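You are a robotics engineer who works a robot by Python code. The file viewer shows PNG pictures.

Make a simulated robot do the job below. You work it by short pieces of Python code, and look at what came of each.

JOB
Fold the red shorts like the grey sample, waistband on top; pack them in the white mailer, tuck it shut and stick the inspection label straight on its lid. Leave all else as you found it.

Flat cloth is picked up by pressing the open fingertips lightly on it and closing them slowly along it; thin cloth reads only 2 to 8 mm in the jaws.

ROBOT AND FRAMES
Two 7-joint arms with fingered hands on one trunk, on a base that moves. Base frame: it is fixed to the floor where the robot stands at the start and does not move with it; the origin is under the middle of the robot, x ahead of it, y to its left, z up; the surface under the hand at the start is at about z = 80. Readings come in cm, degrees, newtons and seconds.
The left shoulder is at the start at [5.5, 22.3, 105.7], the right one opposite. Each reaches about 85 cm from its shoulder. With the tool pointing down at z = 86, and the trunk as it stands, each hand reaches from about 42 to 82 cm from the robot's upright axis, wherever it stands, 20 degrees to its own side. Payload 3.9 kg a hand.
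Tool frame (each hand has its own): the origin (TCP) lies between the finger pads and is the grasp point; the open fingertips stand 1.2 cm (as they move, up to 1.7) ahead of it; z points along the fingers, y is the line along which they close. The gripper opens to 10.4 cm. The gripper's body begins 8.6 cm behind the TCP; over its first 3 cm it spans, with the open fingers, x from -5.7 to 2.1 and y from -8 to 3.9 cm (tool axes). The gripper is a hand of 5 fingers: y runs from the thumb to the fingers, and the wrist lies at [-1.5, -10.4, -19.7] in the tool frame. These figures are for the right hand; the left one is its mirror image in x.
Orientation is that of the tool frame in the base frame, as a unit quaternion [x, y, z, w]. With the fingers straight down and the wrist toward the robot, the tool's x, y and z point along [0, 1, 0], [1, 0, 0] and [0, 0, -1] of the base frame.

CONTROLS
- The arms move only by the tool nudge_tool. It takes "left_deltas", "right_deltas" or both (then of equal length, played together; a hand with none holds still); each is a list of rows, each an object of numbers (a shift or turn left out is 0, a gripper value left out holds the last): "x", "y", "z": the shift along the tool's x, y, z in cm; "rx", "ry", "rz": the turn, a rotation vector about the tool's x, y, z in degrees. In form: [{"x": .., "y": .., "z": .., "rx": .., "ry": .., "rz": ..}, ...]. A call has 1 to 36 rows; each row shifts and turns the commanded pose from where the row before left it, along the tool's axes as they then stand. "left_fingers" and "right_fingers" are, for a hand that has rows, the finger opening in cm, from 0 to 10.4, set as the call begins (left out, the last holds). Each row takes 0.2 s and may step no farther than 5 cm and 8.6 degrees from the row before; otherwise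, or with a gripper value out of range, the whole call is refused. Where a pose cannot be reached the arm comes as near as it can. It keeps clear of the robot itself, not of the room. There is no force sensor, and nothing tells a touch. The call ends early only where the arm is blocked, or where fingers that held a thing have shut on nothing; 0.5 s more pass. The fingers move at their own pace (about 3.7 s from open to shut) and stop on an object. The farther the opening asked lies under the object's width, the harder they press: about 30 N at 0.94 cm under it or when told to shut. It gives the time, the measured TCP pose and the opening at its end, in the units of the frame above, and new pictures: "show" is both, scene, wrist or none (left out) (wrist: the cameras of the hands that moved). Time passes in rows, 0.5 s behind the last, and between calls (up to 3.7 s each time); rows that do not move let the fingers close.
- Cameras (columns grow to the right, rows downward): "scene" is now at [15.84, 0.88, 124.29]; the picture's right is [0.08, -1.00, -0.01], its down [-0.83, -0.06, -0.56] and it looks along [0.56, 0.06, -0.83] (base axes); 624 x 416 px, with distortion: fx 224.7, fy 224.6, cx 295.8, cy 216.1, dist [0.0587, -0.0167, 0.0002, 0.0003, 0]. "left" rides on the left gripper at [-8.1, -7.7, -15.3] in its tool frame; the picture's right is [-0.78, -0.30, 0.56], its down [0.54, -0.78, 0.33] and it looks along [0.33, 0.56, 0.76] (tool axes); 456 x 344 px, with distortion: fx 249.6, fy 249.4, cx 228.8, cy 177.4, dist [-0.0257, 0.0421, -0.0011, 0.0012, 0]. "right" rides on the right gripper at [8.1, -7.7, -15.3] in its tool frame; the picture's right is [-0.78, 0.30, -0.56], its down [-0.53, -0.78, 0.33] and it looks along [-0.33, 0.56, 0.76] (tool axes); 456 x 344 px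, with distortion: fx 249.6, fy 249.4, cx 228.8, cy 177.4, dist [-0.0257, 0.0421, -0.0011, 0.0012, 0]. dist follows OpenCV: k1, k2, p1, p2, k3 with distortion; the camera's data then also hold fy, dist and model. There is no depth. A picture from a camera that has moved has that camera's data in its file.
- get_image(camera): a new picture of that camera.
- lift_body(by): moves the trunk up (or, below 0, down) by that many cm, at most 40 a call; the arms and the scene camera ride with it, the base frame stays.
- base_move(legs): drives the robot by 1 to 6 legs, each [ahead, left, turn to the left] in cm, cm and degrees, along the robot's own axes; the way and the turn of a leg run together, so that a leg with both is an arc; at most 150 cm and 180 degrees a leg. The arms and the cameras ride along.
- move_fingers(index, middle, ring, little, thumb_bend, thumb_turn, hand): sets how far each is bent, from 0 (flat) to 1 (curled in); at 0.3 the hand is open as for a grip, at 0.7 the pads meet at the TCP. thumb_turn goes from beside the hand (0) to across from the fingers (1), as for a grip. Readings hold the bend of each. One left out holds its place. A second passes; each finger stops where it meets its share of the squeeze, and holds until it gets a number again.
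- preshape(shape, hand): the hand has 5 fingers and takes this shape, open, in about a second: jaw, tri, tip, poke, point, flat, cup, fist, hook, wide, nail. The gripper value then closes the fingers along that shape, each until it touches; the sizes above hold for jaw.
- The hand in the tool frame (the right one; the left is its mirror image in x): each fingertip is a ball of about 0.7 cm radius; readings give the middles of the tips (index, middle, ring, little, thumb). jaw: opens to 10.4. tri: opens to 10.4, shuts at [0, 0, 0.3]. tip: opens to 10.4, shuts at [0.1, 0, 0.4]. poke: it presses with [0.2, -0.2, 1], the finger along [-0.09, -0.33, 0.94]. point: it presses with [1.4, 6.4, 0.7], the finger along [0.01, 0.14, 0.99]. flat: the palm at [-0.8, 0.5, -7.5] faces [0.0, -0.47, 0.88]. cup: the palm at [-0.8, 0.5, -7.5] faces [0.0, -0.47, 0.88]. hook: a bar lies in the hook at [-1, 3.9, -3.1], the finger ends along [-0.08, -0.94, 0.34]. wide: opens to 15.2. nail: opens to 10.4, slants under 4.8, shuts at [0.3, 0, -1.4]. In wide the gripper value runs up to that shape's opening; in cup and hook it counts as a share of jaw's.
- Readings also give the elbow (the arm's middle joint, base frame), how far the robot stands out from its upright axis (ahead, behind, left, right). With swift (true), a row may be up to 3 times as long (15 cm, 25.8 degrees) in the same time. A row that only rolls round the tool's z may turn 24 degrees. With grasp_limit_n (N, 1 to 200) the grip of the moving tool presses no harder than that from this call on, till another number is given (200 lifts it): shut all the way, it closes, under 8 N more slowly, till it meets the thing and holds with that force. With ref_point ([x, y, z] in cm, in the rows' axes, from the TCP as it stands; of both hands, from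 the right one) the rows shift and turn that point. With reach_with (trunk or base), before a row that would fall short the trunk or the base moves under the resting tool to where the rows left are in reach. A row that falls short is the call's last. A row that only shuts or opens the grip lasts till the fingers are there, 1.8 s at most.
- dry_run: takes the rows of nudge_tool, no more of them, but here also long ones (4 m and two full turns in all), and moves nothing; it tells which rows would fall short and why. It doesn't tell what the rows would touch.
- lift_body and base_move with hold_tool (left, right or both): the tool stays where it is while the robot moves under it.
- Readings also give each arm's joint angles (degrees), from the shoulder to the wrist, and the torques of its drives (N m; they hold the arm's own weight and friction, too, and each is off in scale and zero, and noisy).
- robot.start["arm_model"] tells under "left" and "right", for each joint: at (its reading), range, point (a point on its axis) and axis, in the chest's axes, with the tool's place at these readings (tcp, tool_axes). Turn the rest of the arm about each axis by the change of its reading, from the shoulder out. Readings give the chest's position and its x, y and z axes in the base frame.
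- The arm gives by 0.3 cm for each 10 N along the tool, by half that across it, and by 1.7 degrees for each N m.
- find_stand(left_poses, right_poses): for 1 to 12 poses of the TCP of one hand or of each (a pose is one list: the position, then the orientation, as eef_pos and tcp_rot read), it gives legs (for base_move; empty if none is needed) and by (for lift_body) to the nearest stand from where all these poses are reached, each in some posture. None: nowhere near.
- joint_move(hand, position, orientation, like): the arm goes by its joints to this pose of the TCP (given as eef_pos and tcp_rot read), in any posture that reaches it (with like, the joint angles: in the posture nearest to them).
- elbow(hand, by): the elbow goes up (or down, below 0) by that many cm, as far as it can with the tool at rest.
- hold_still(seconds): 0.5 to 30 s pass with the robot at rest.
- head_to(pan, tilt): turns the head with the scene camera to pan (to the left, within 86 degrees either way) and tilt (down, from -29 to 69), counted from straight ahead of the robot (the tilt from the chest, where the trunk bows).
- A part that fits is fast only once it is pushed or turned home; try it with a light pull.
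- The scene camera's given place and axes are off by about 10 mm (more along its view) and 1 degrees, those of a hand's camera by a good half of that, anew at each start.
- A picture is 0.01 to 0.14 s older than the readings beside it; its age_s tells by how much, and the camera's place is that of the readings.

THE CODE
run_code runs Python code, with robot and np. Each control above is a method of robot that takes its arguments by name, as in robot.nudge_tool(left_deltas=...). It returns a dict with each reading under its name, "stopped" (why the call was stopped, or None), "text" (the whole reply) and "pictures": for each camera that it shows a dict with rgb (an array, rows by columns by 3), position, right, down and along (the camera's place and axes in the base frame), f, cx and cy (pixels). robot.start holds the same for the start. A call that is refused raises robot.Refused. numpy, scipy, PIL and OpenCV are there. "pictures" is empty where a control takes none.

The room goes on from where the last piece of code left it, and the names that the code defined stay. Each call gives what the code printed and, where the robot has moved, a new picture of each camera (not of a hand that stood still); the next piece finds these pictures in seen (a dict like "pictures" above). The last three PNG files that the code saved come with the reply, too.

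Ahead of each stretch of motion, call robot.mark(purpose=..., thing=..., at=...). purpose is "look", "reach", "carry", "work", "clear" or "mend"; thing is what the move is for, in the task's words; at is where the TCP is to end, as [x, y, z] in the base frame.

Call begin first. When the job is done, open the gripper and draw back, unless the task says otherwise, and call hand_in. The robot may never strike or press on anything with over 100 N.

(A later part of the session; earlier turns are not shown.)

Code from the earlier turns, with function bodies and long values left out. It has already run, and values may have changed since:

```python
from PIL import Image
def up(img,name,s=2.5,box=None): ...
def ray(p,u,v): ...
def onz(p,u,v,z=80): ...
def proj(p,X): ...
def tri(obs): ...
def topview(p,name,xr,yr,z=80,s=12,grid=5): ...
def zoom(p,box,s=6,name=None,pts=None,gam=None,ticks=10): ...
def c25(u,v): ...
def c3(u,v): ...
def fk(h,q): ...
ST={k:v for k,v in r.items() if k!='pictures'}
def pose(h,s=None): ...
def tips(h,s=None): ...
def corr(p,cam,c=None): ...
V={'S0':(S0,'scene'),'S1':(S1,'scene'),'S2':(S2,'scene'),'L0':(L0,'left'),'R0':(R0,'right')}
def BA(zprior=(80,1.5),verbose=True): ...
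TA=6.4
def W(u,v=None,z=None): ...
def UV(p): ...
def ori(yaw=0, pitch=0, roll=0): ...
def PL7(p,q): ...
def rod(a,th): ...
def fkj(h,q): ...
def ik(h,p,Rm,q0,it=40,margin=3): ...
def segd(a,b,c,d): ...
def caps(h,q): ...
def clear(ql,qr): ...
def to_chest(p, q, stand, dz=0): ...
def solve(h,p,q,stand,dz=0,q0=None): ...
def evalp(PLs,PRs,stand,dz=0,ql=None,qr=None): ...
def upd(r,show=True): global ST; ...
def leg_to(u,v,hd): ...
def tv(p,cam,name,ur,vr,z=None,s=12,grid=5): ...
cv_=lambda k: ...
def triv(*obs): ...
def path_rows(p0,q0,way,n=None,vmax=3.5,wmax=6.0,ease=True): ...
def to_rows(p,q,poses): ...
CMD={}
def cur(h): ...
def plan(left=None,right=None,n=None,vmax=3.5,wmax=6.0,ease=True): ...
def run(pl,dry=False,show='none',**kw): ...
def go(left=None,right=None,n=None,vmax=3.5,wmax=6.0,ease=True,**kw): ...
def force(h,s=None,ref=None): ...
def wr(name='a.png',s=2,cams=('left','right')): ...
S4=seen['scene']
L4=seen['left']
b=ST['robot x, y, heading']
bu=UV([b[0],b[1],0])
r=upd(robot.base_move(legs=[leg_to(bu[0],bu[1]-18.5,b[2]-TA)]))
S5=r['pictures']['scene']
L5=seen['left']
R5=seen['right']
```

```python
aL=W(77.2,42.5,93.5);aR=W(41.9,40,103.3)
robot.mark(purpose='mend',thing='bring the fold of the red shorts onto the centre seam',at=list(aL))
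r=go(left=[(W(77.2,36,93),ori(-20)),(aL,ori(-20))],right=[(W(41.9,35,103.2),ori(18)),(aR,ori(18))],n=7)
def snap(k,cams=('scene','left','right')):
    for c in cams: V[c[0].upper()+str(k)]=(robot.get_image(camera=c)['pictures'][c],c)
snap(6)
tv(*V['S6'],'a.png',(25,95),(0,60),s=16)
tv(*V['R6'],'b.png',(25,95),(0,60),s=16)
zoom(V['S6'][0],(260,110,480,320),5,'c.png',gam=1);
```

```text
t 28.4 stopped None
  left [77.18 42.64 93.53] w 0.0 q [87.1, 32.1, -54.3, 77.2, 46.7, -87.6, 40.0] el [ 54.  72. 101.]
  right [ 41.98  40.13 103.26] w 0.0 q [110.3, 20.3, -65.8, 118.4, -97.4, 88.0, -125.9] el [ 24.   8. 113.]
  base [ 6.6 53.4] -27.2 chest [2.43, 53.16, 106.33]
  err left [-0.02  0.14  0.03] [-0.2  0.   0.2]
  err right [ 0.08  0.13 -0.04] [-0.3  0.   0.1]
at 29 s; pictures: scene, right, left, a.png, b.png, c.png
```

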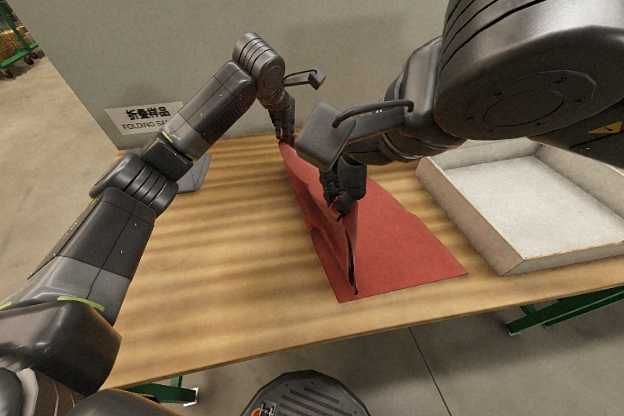

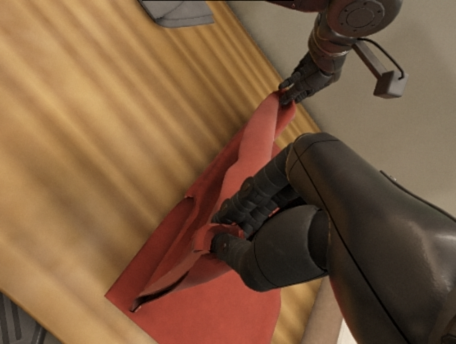

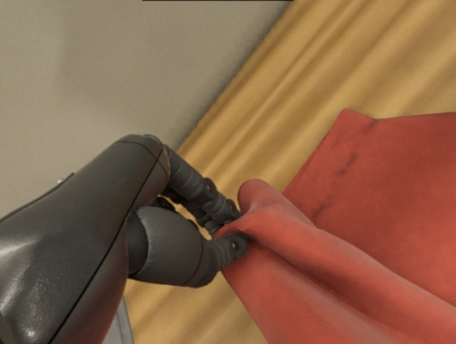

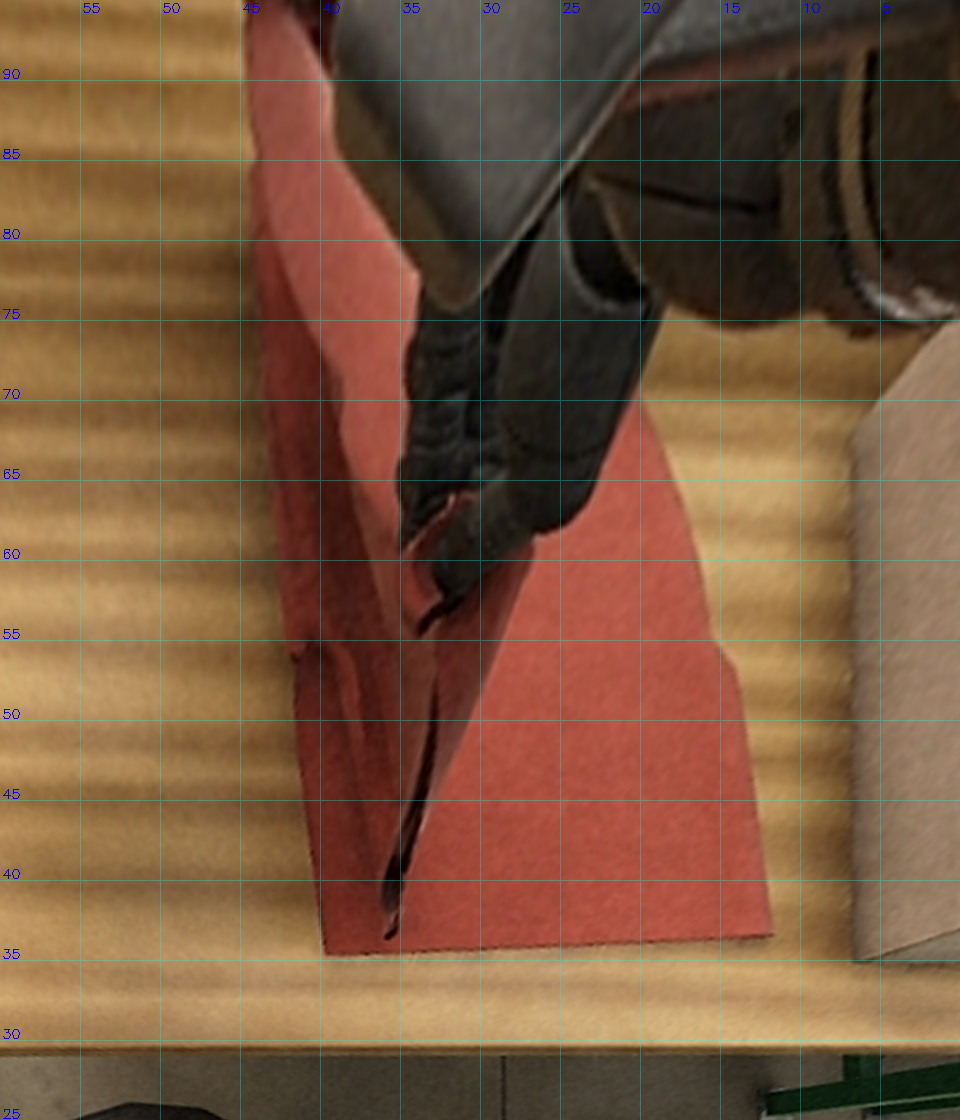

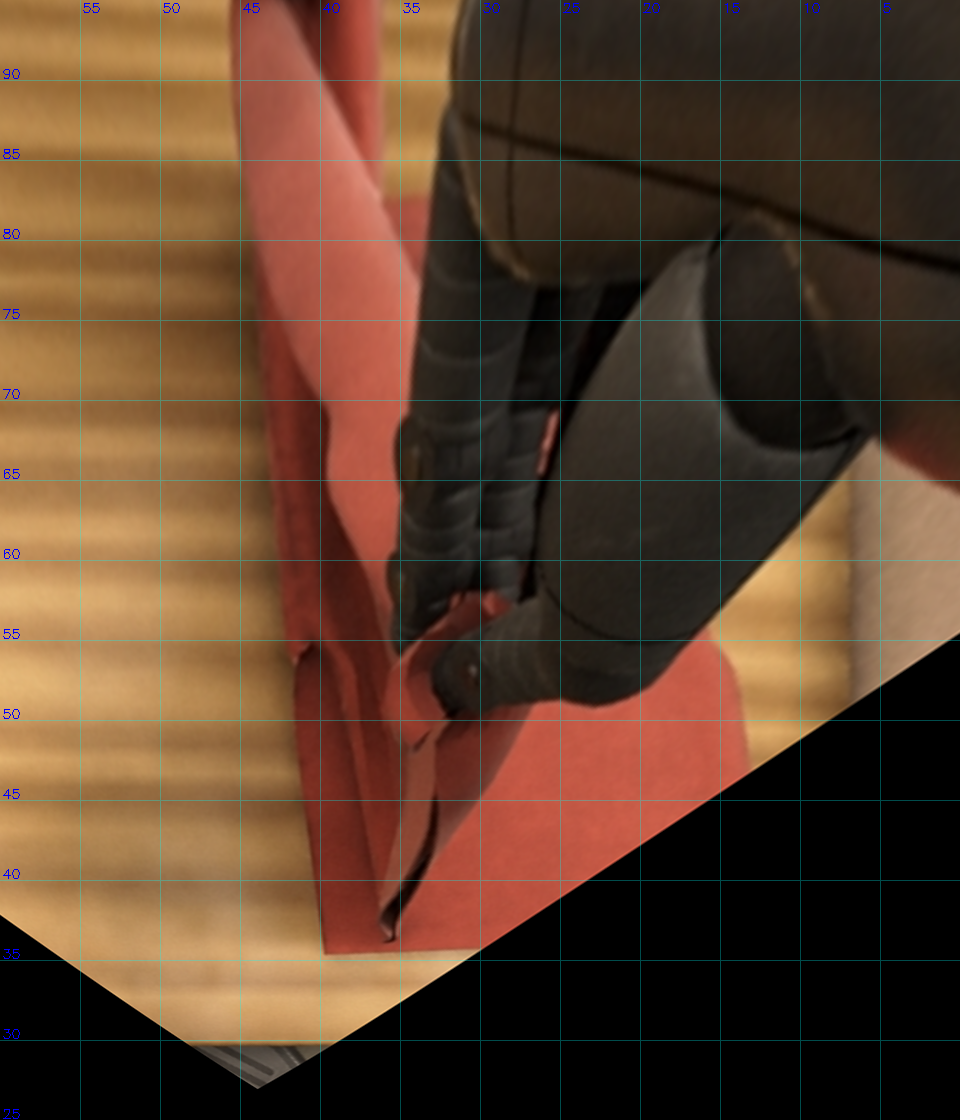

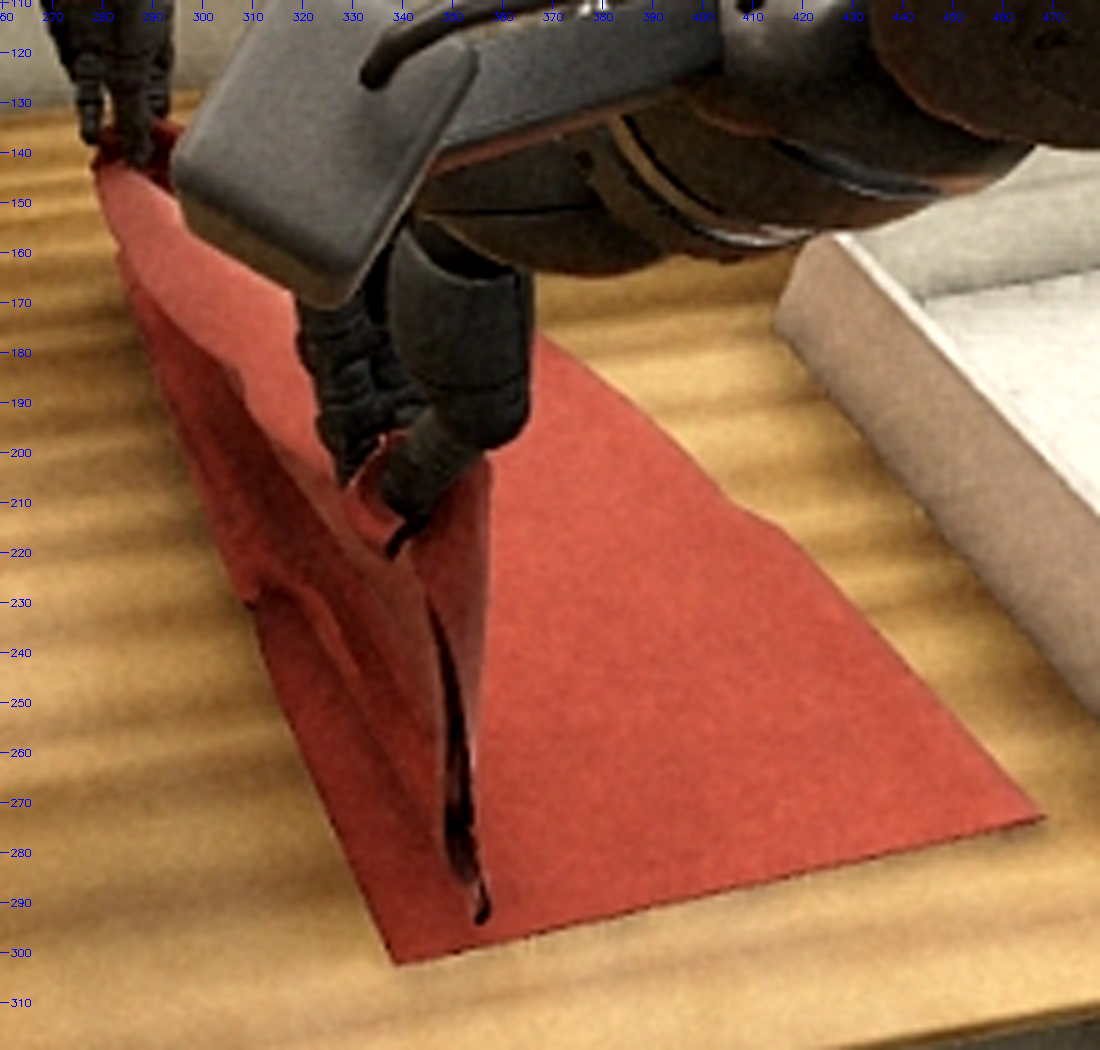

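```python
eL=W(77.6,35,84.8);eR=W(41.9,20,84.8)
robot.mark(purpose='work',thing='lay the left half of the red shorts on the right half',at=list(eL))
p1=plan(left=[(W(77.2,44,93.5),ori(-20))],right=[(W(41.9,45.7,103.6),ori(18))],n=4)
keep=dict(CMD)
for h in p1: CMD[h]=p1[h][-1]
p2=plan(left=[(W(77.3,42,92),ori(-20)),(W(77.5,37.5,88),ori(-20)),(eL,ori(-20))],right=[(W(41.9,41,102),ori(18)),(W(41.9,36.5,99.8),ori(18)),(eR,ori(18))],n=16)
CMD.update(keep)
pl={h:p1[h]+[p1[h][-1]]+p2[h] for h in p1}
d=run(pl,dry=True)
if 'every row' in d['text']:
    r=run(pl)
    snap(7)
    tv(*V['S7'],'a.png',(25,95),(0,60),s=16)
    wr('b.png')
    zoom(V['S7'][0],(260,110,480,320),5,'c.png',gam=1);
```

```text
21 rows: every row is in reach
left fingertips at the last pose, as now bent (base frame): [[73.4, 42.8, 84.4], [73.6, 44.5, 84.5], [73.8, 46.2, 84.9], [78.1, 46.8, 86.0], [72.1, 43.7, 84.6]]
right fingertips at the last pose, as now bent (base frame): [[39.4, 25.2, 84.5], [39.8, 23.5, 84.5], [40.5, 22.1, 84.8], [44.8, 22.3, 86.0], [38.3, 24.1, 84.7]]
t 33.1 stopped None
  left [77.31 34.77 84.84] w 0.0 q [82.6, 20.8, -59.3, 64.7, 39.9, -77.2, 43.6] el [53. 66. 98.]
  right [41.99 20.1  84.87] w 0.0 q [82.1, 54.7, -71.9, 120.9, -108.8, 63.1, -159.5] el [  7.  -1. 100.]
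  base [ 6.6 53.4] -27.2 chest [2.34, 53.03, 106.4]
  err left [-0.29 -0.23  0.04] [-0.4  0.3  0.1]
  err right [0.09 0.1  0.07] [ 0.1 -0.2  0.5]
at 33 s; pictures: scene, right, left, a.png, b.png, c.png
```

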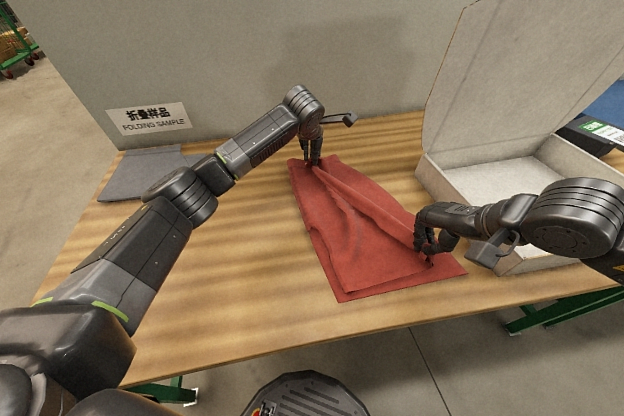

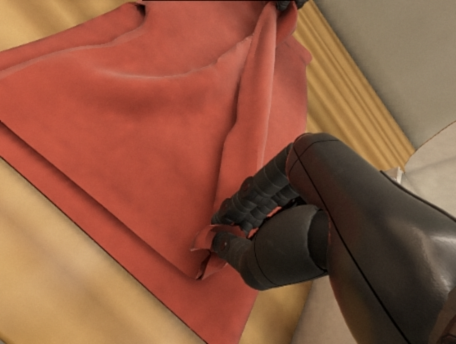

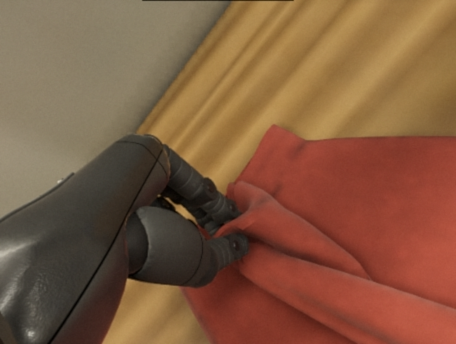

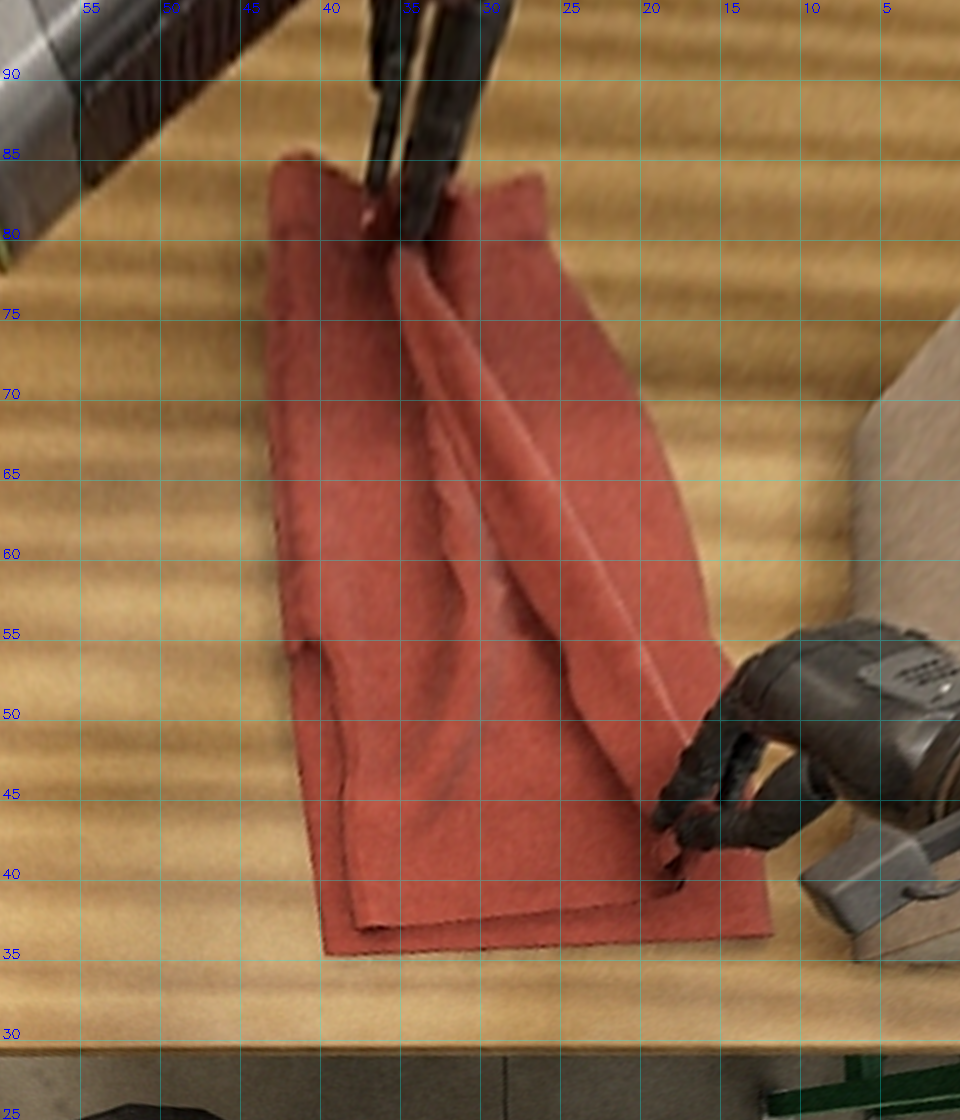

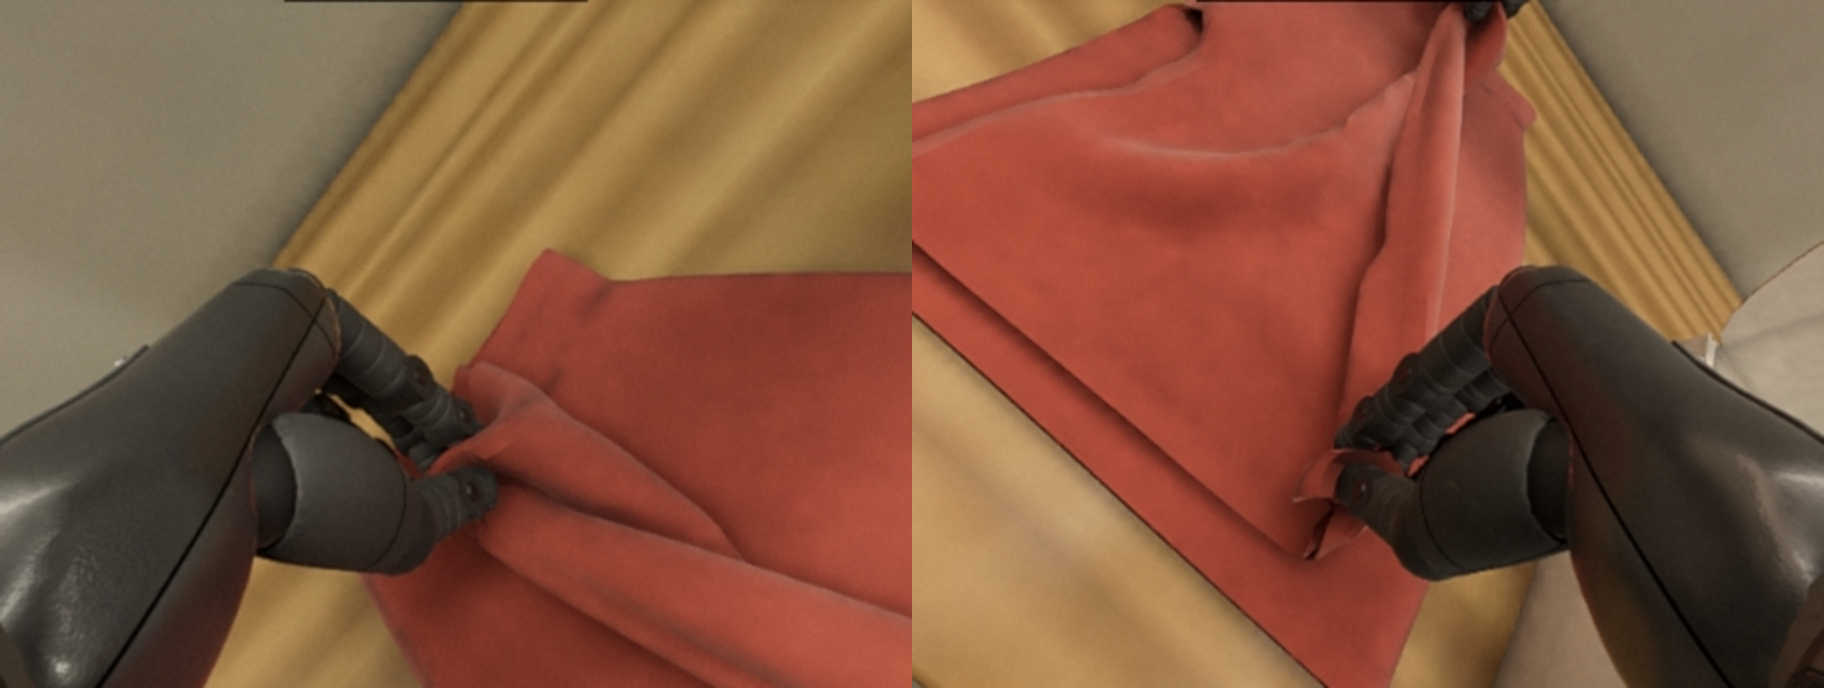

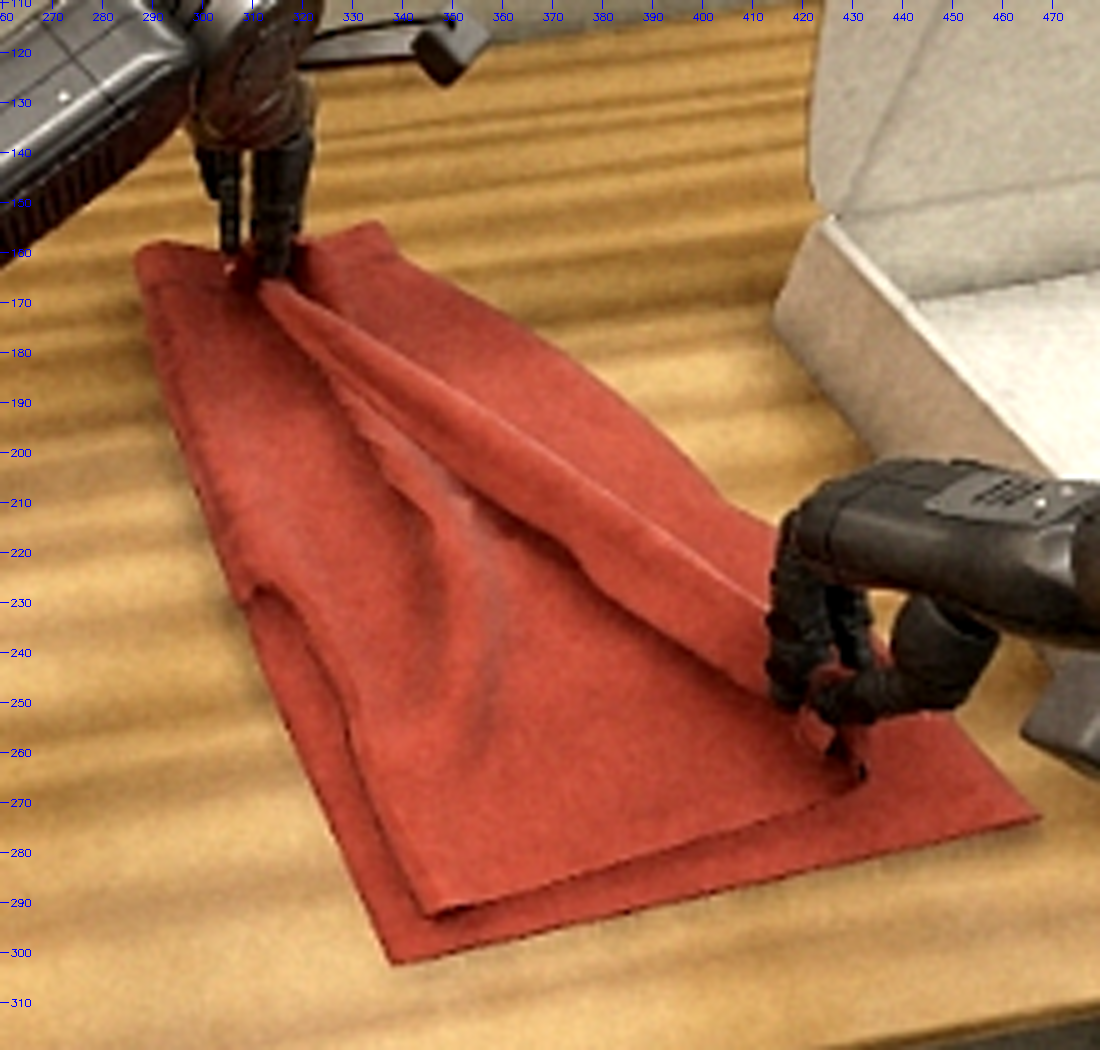

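```python
for rl,rr in((35,40),(25,35),(15,25)):
    print(rl,rr)
    go(left=[(W(77.0,32.8,86),ori(-20,0,rl))],right=[(W(41.9,17.8,86),ori(10,0,rr))],dry=True)
```

```text
35 40
9 rows: every row is in reach
left fingertips at the last pose, as now bent (base frame): [[73.2, 40.9, 85.2], [73.3, 42.2, 86.4], [73.4, 43.4, 87.6], [77.4, 43.2, 89.4], [71.7, 41.6, 85.6]]
right fingertips at the last pose, as now bent (base frame): [[39.7, 23.2, 86.1], [40.1, 21.9, 84.9], [40.3, 20.4, 84.3], [44.7, 19.7, 84.2], [38.6, 22.2, 85.9]]
25 35
8 rows: every row is in reach
left fingertips at the last pose, as now bent (base frame): [[73.2, 40.8, 85.3], [73.3, 42.3, 86.2], [73.4, 43.7, 87.2], [77.6, 43.7, 88.9], [71.7, 41.6, 85.6]]
right fingertips at the last pose, as now bent (base frame): [[39.7, 23.1, 86.1], [40.1, 21.8, 85.0], [40.3, 20.3, 84.5], [44.7, 19.5, 84.5], [38.6, 22.2, 85.9]]
15 25
6 rows: every row is in reach
left fingertips at the last pose, as now bent (base frame): [[73.1, 40.7, 85.4], [73.3, 42.3, 86.1], [73.5, 43.8, 86.8], [77.7, 44.1, 88.3], [71.7, 41.5, 85.6]]
right fingertips at the last pose, as now bent (base frame): [[39.7, 23.1, 86.0], [40.1, 21.6, 85.1], [40.4, 20.1, 84.9], [44.7, 19.3, 85.3], [38.6, 22.2, 85.9]]
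at 33 s; pictures: scene
```

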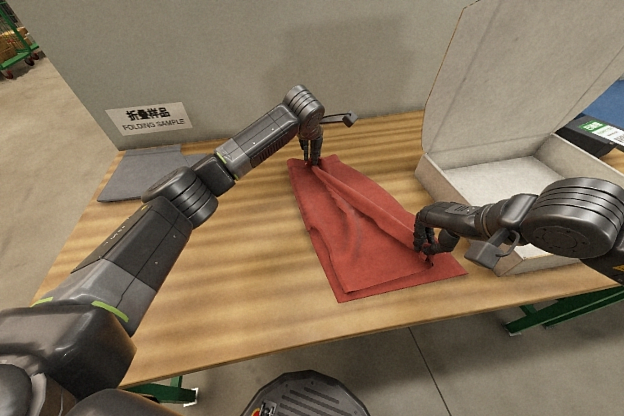

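```python
eL=W(77.0,32.8,86.4);eR=W(41.9,17.8,86.4)
robot.mark(purpose='work',thing='roll out the edge of the red shorts',at=list(eL))
r=go(left=[(eL,ori(-20,0,35))],right=[(eR,ori(10,0,40))],n=9)
snap(8)
zoom(V['S8'][0],(260,110,480,320),5,'c.png',gam=1);wr('b.png')
```

```text
t 35.2 stopped None
  left [76.79 32.54 86.41] w 0.0 q [91.8, -0.1, -75.6, 41.0, 25.6, -88.3, 34.4] el [ 50.  54. 102.]
  right [41.98 17.86 86.5 ] w 0.0 q [61.2, 54.9, -47.4, 100.6, -73.0, 64.0, -172.5] el [ 4.  0. 95.]
  base [ 6.6 53.4] -27.2 chest [2.34, 52.92, 106.36]
  err left [-0.21 -0.26  0.01] [-0.1  0.   0.3]
  err right [0.08 0.06 0.1 ] [ 0.1 -0.5  0. ]
at 35 s; pictures: scene, right, left, c.png, b.png
```

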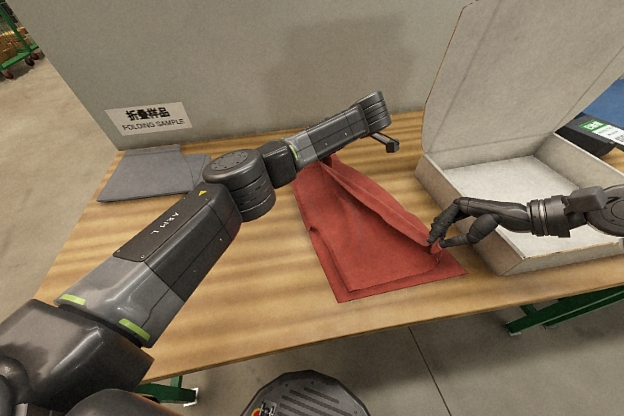

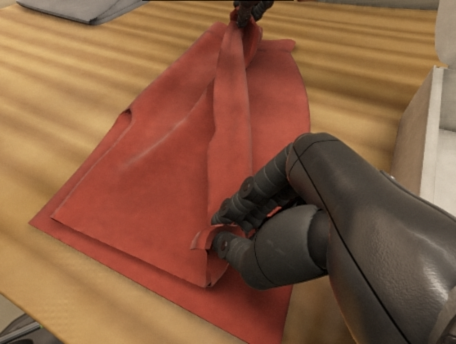

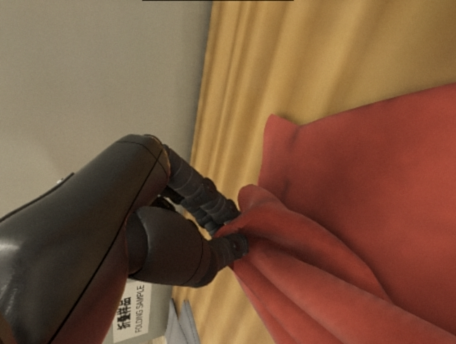

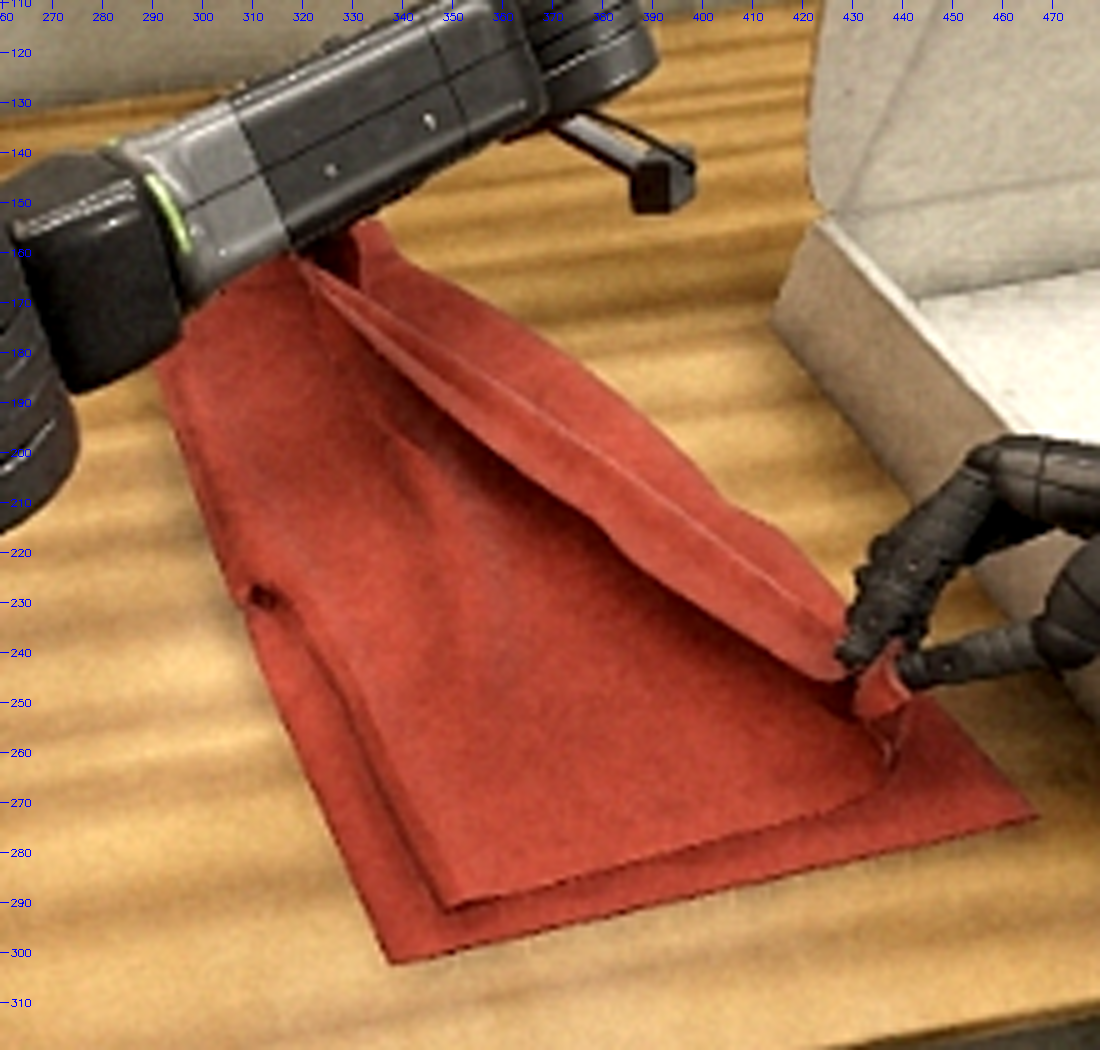

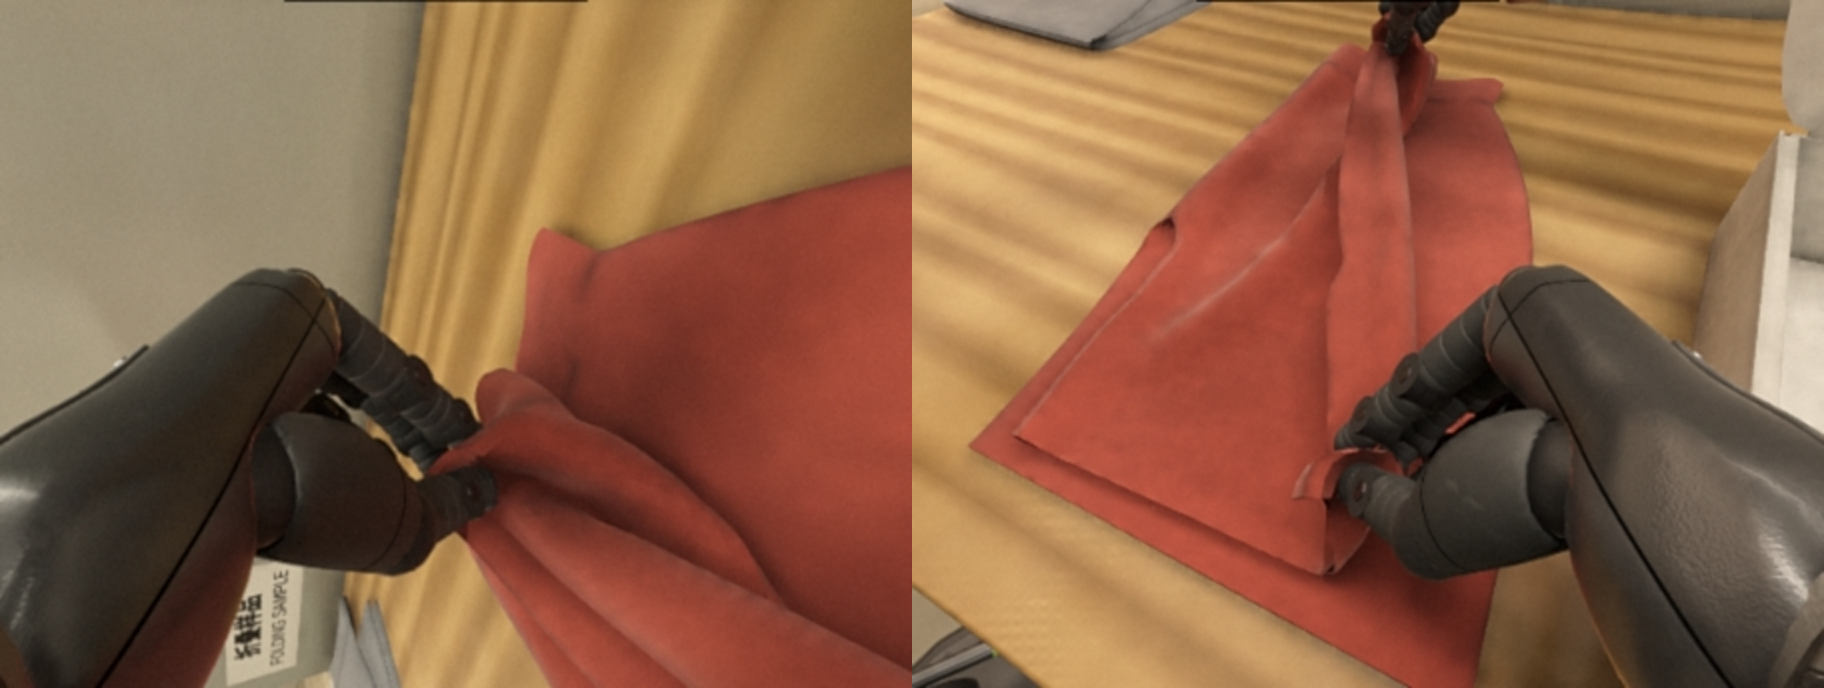

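```python
eL=W(72,38,98);eR=W(44,19,97)
robot.mark(purpose='clear',thing='red shorts',at=list(eL))
pl=plan(left=[(W(76.5,32,91),ori(-20,0,28)),(eL,ori(-20,0,0))],right=[(W(42,16.5,91),ori(8,0,32)),(eR,ori(-10,0,5))],n=10)
for h in pl: pl[h]=[cur(h)]*3+pl[h]
d=run(pl,dry=True)
if 'every row' in d['text']:
    r=run(pl,left_fingers=8,right_fingers=8)
    snap(9)
    tv(*V['S9'],'a.png',(25,95),(0,60),s=16)
    wr('b.png')
    zoom(V['S9'][0],(260,110,480,320),5,'c.png',gam=1);
```

```text
13 rows: every row is in reach
left fingertips at the last pose, as now bent (base frame): [[67.6, 45.1, 97.6], [67.8, 46.8, 97.8], [68.0, 48.5, 98.1], [72.2, 49.2, 99.2], [66.1, 46.0, 97.7]]
right fingertips at the last pose, as now bent (base frame): [[41.9, 24.5, 96.7], [41.8, 22.7, 96.5], [41.5, 21.2, 96.8], [45.3, 19.2, 97.8], [40.5, 23.9, 96.9]]
t 39.0 stopped None
  left [72.   38.11 98.05] w 8.05 q [90.9, 25.6, -52.8, 81.2, 45.2, -97.4, 45.7] el [ 54.  68. 103.]
  right [44.01 19.04 97.03] w 7.99 q [90.5, 45.8, -57.4, 117.9, -109.3, 89.2, -129.9] el [ 12.   0. 103.]
  base [ 6.6 53.4] -27.2 chest [2.39, 53.04, 106.28]
  err left [-0.    0.11  0.05] [ 0.  0. -0.]
  err right [0.01 0.04 0.03] [0.1 0.2 0.2]
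at 39 s; pictures: scene, right, left, a.png, b.png, c.png
```

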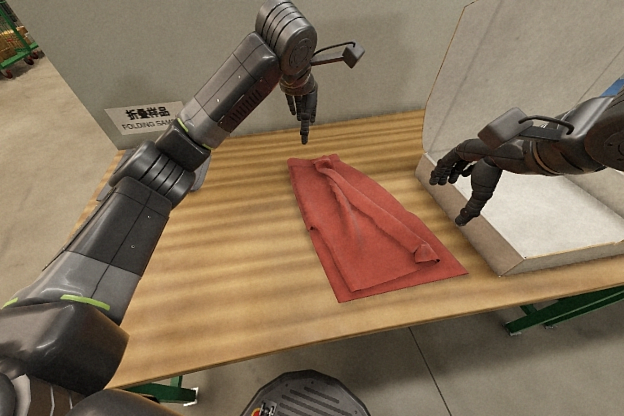

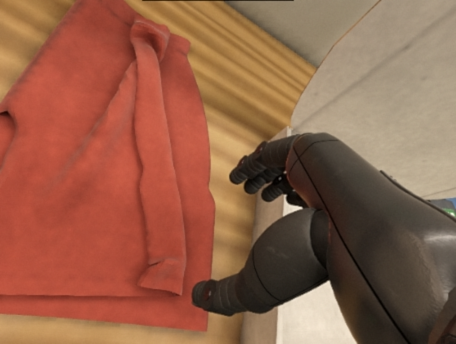

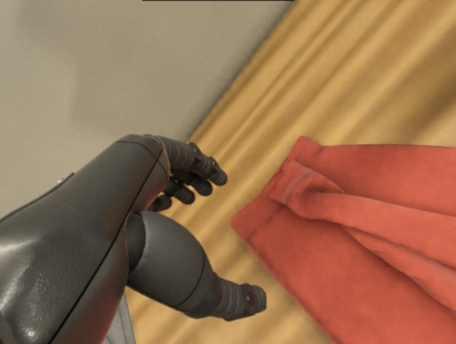

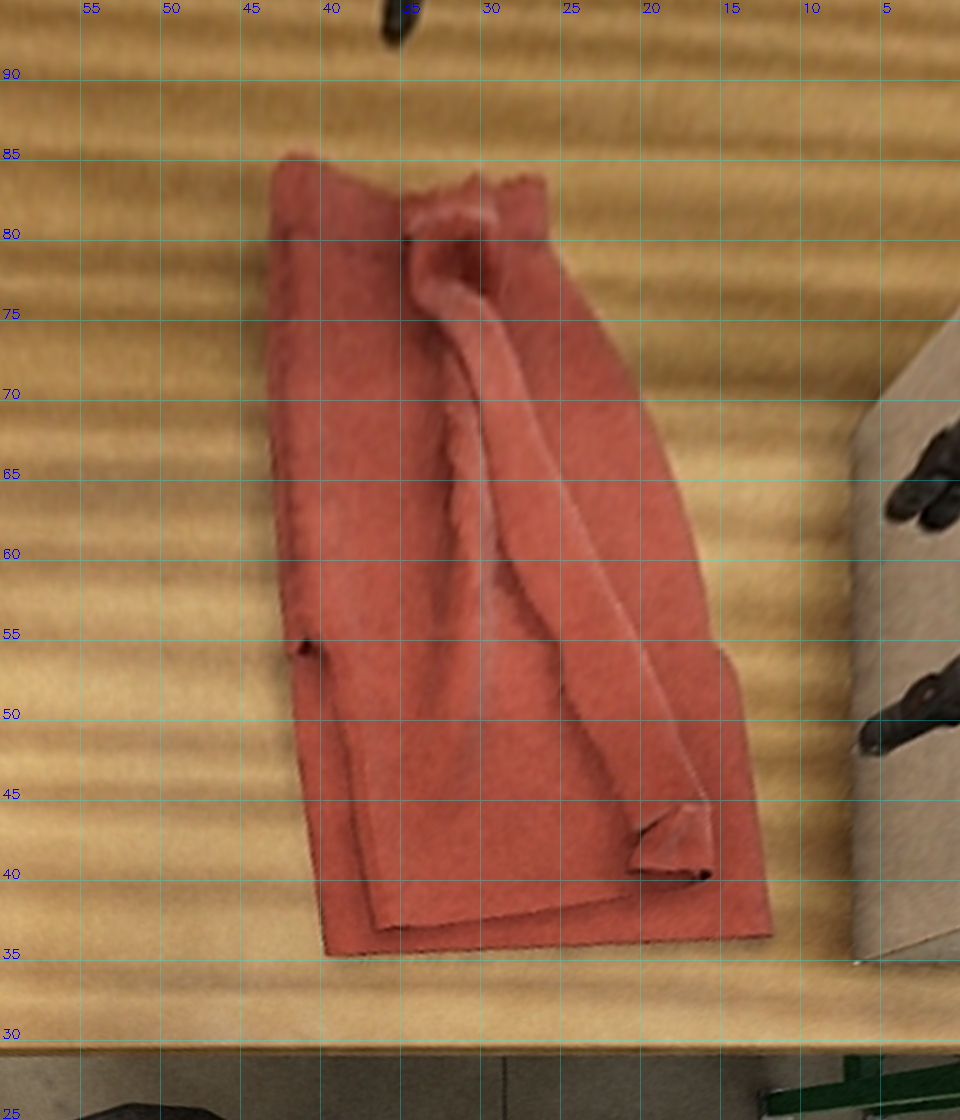

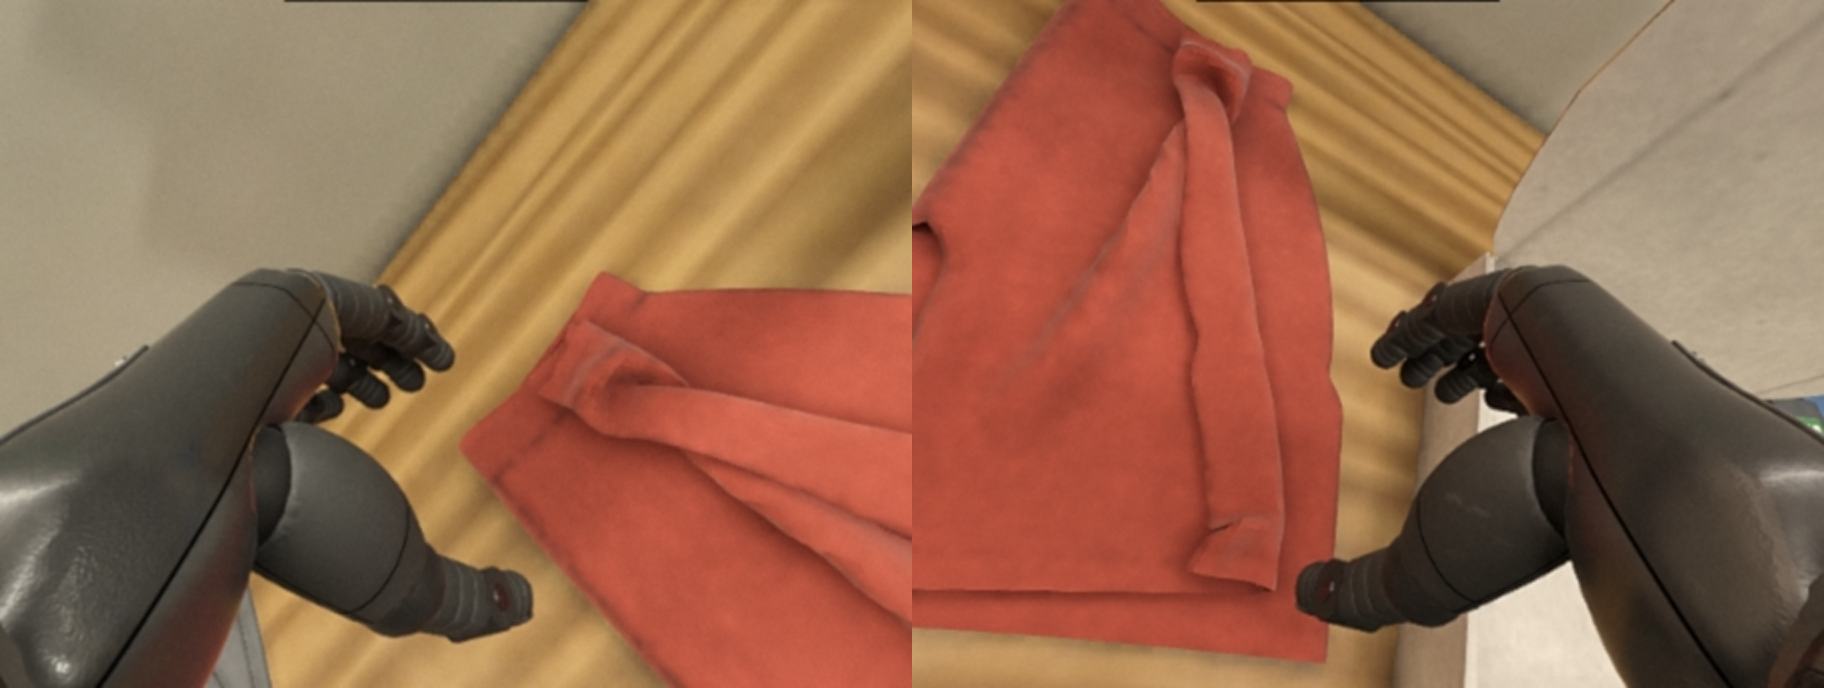

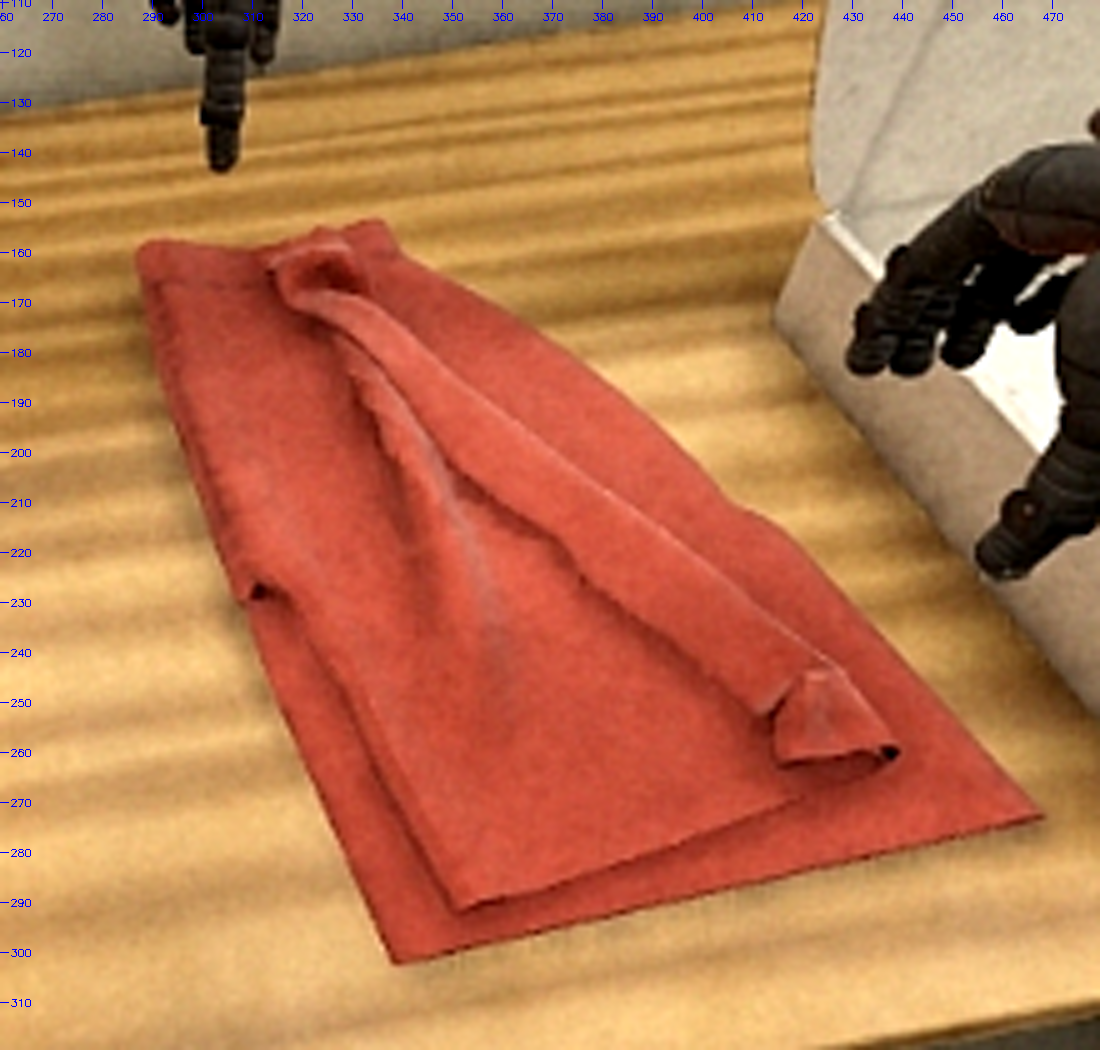

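```python
def z5(x,y,box=(260,110),s=5): return ((x+.5)/s-.5+box[0],(y+.5)/s-.5+box[1])
def wl(x,y): return ((x+.5)/2-.5,(y+.5)/2-.5)
def wrr(x,y): return ((x-912+.5)/2-.5,(y+.5)/2-.5)
print('flap hem corner',triv(('S9',z5(779,762)),('R9',wrr(1191,572))))
print('loop hem',triv(('S9',z5(897,752)),('R9',wrr(1276,586))))
print('pleat end',triv(('S9',z5(762,714)),('R9',wrr(1208,531))))
print('kink',triv(('S9',z5(566,548)),('R9',wrr(1197,333))))
print('waist flap corner',triv(('S9',z5(270,260)),('R9',wrr(1182,41)),('L9',wl(538,393))))
print('waist loop',triv(('S9',z5(322,229)),('R9',wrr(1243,50)),('L9',wl(578,319))))
print('waist low corner',triv(('S9',z5(382,220)),('R9',wrr(1286,74)),('L9',wl(604,271))))
print('fold waist',triv(('S9',z5(138,248)),('L9',wl(460,445))))
print('hem low corner',triv(('S9',z5(1043,817)),('R9',wrr(1327,661))))
print('crotch',triv(('S9',z5(262,590)),('R9',wrr(921,227))))
a=tv(*V['R9'],None,(30,90),(5,50),z=81.5,s=18);b=tv(*V['S9'],None,(30,90),(5,50),z=81.5,s=18)
Image.fromarray(np.hstack([a,b])).save('a.png')
zoom(V['L9'][0],(220,120,456,344),5,'b.png',gam=1);zoom(V['R9'][0],(80,0,240,340),4,'c.png',gam=1);
```

```text
flap hem corner (array([39.9, 21.4, 82. ]), [0.24, 0.24])
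loop hem (array([40.1, 15.9, 80.9]), [0.06, 0.06])
pleat end (array([42.1, 21.2, 82.3]), [0.17, 0.17])
kink (array([53.7, 25.4, 81.5]), [0.33, 0.33])
waist flap corner (array([80. , 35.3, 81.7]), [0.67, 0.39, 0.69])
waist loop (array([81.5, 30.5, 82.5]), [0.33, 0.33, 0.59])
waist low corner (array([82.6, 26.4, 81.9]), [0.36, 0.38, 0.4])
fold waist (array([82.7, 42.8, 82. ]), [0.07, 0.07])
hem low corner (array([36.7, 11.2, 79.9]), [0.11, 0.11])
crotch (array([53.8, 40.9, 81.8]), [0.05, 0.05])
at 39 s; pictures: a.png, b.png, c.png
```

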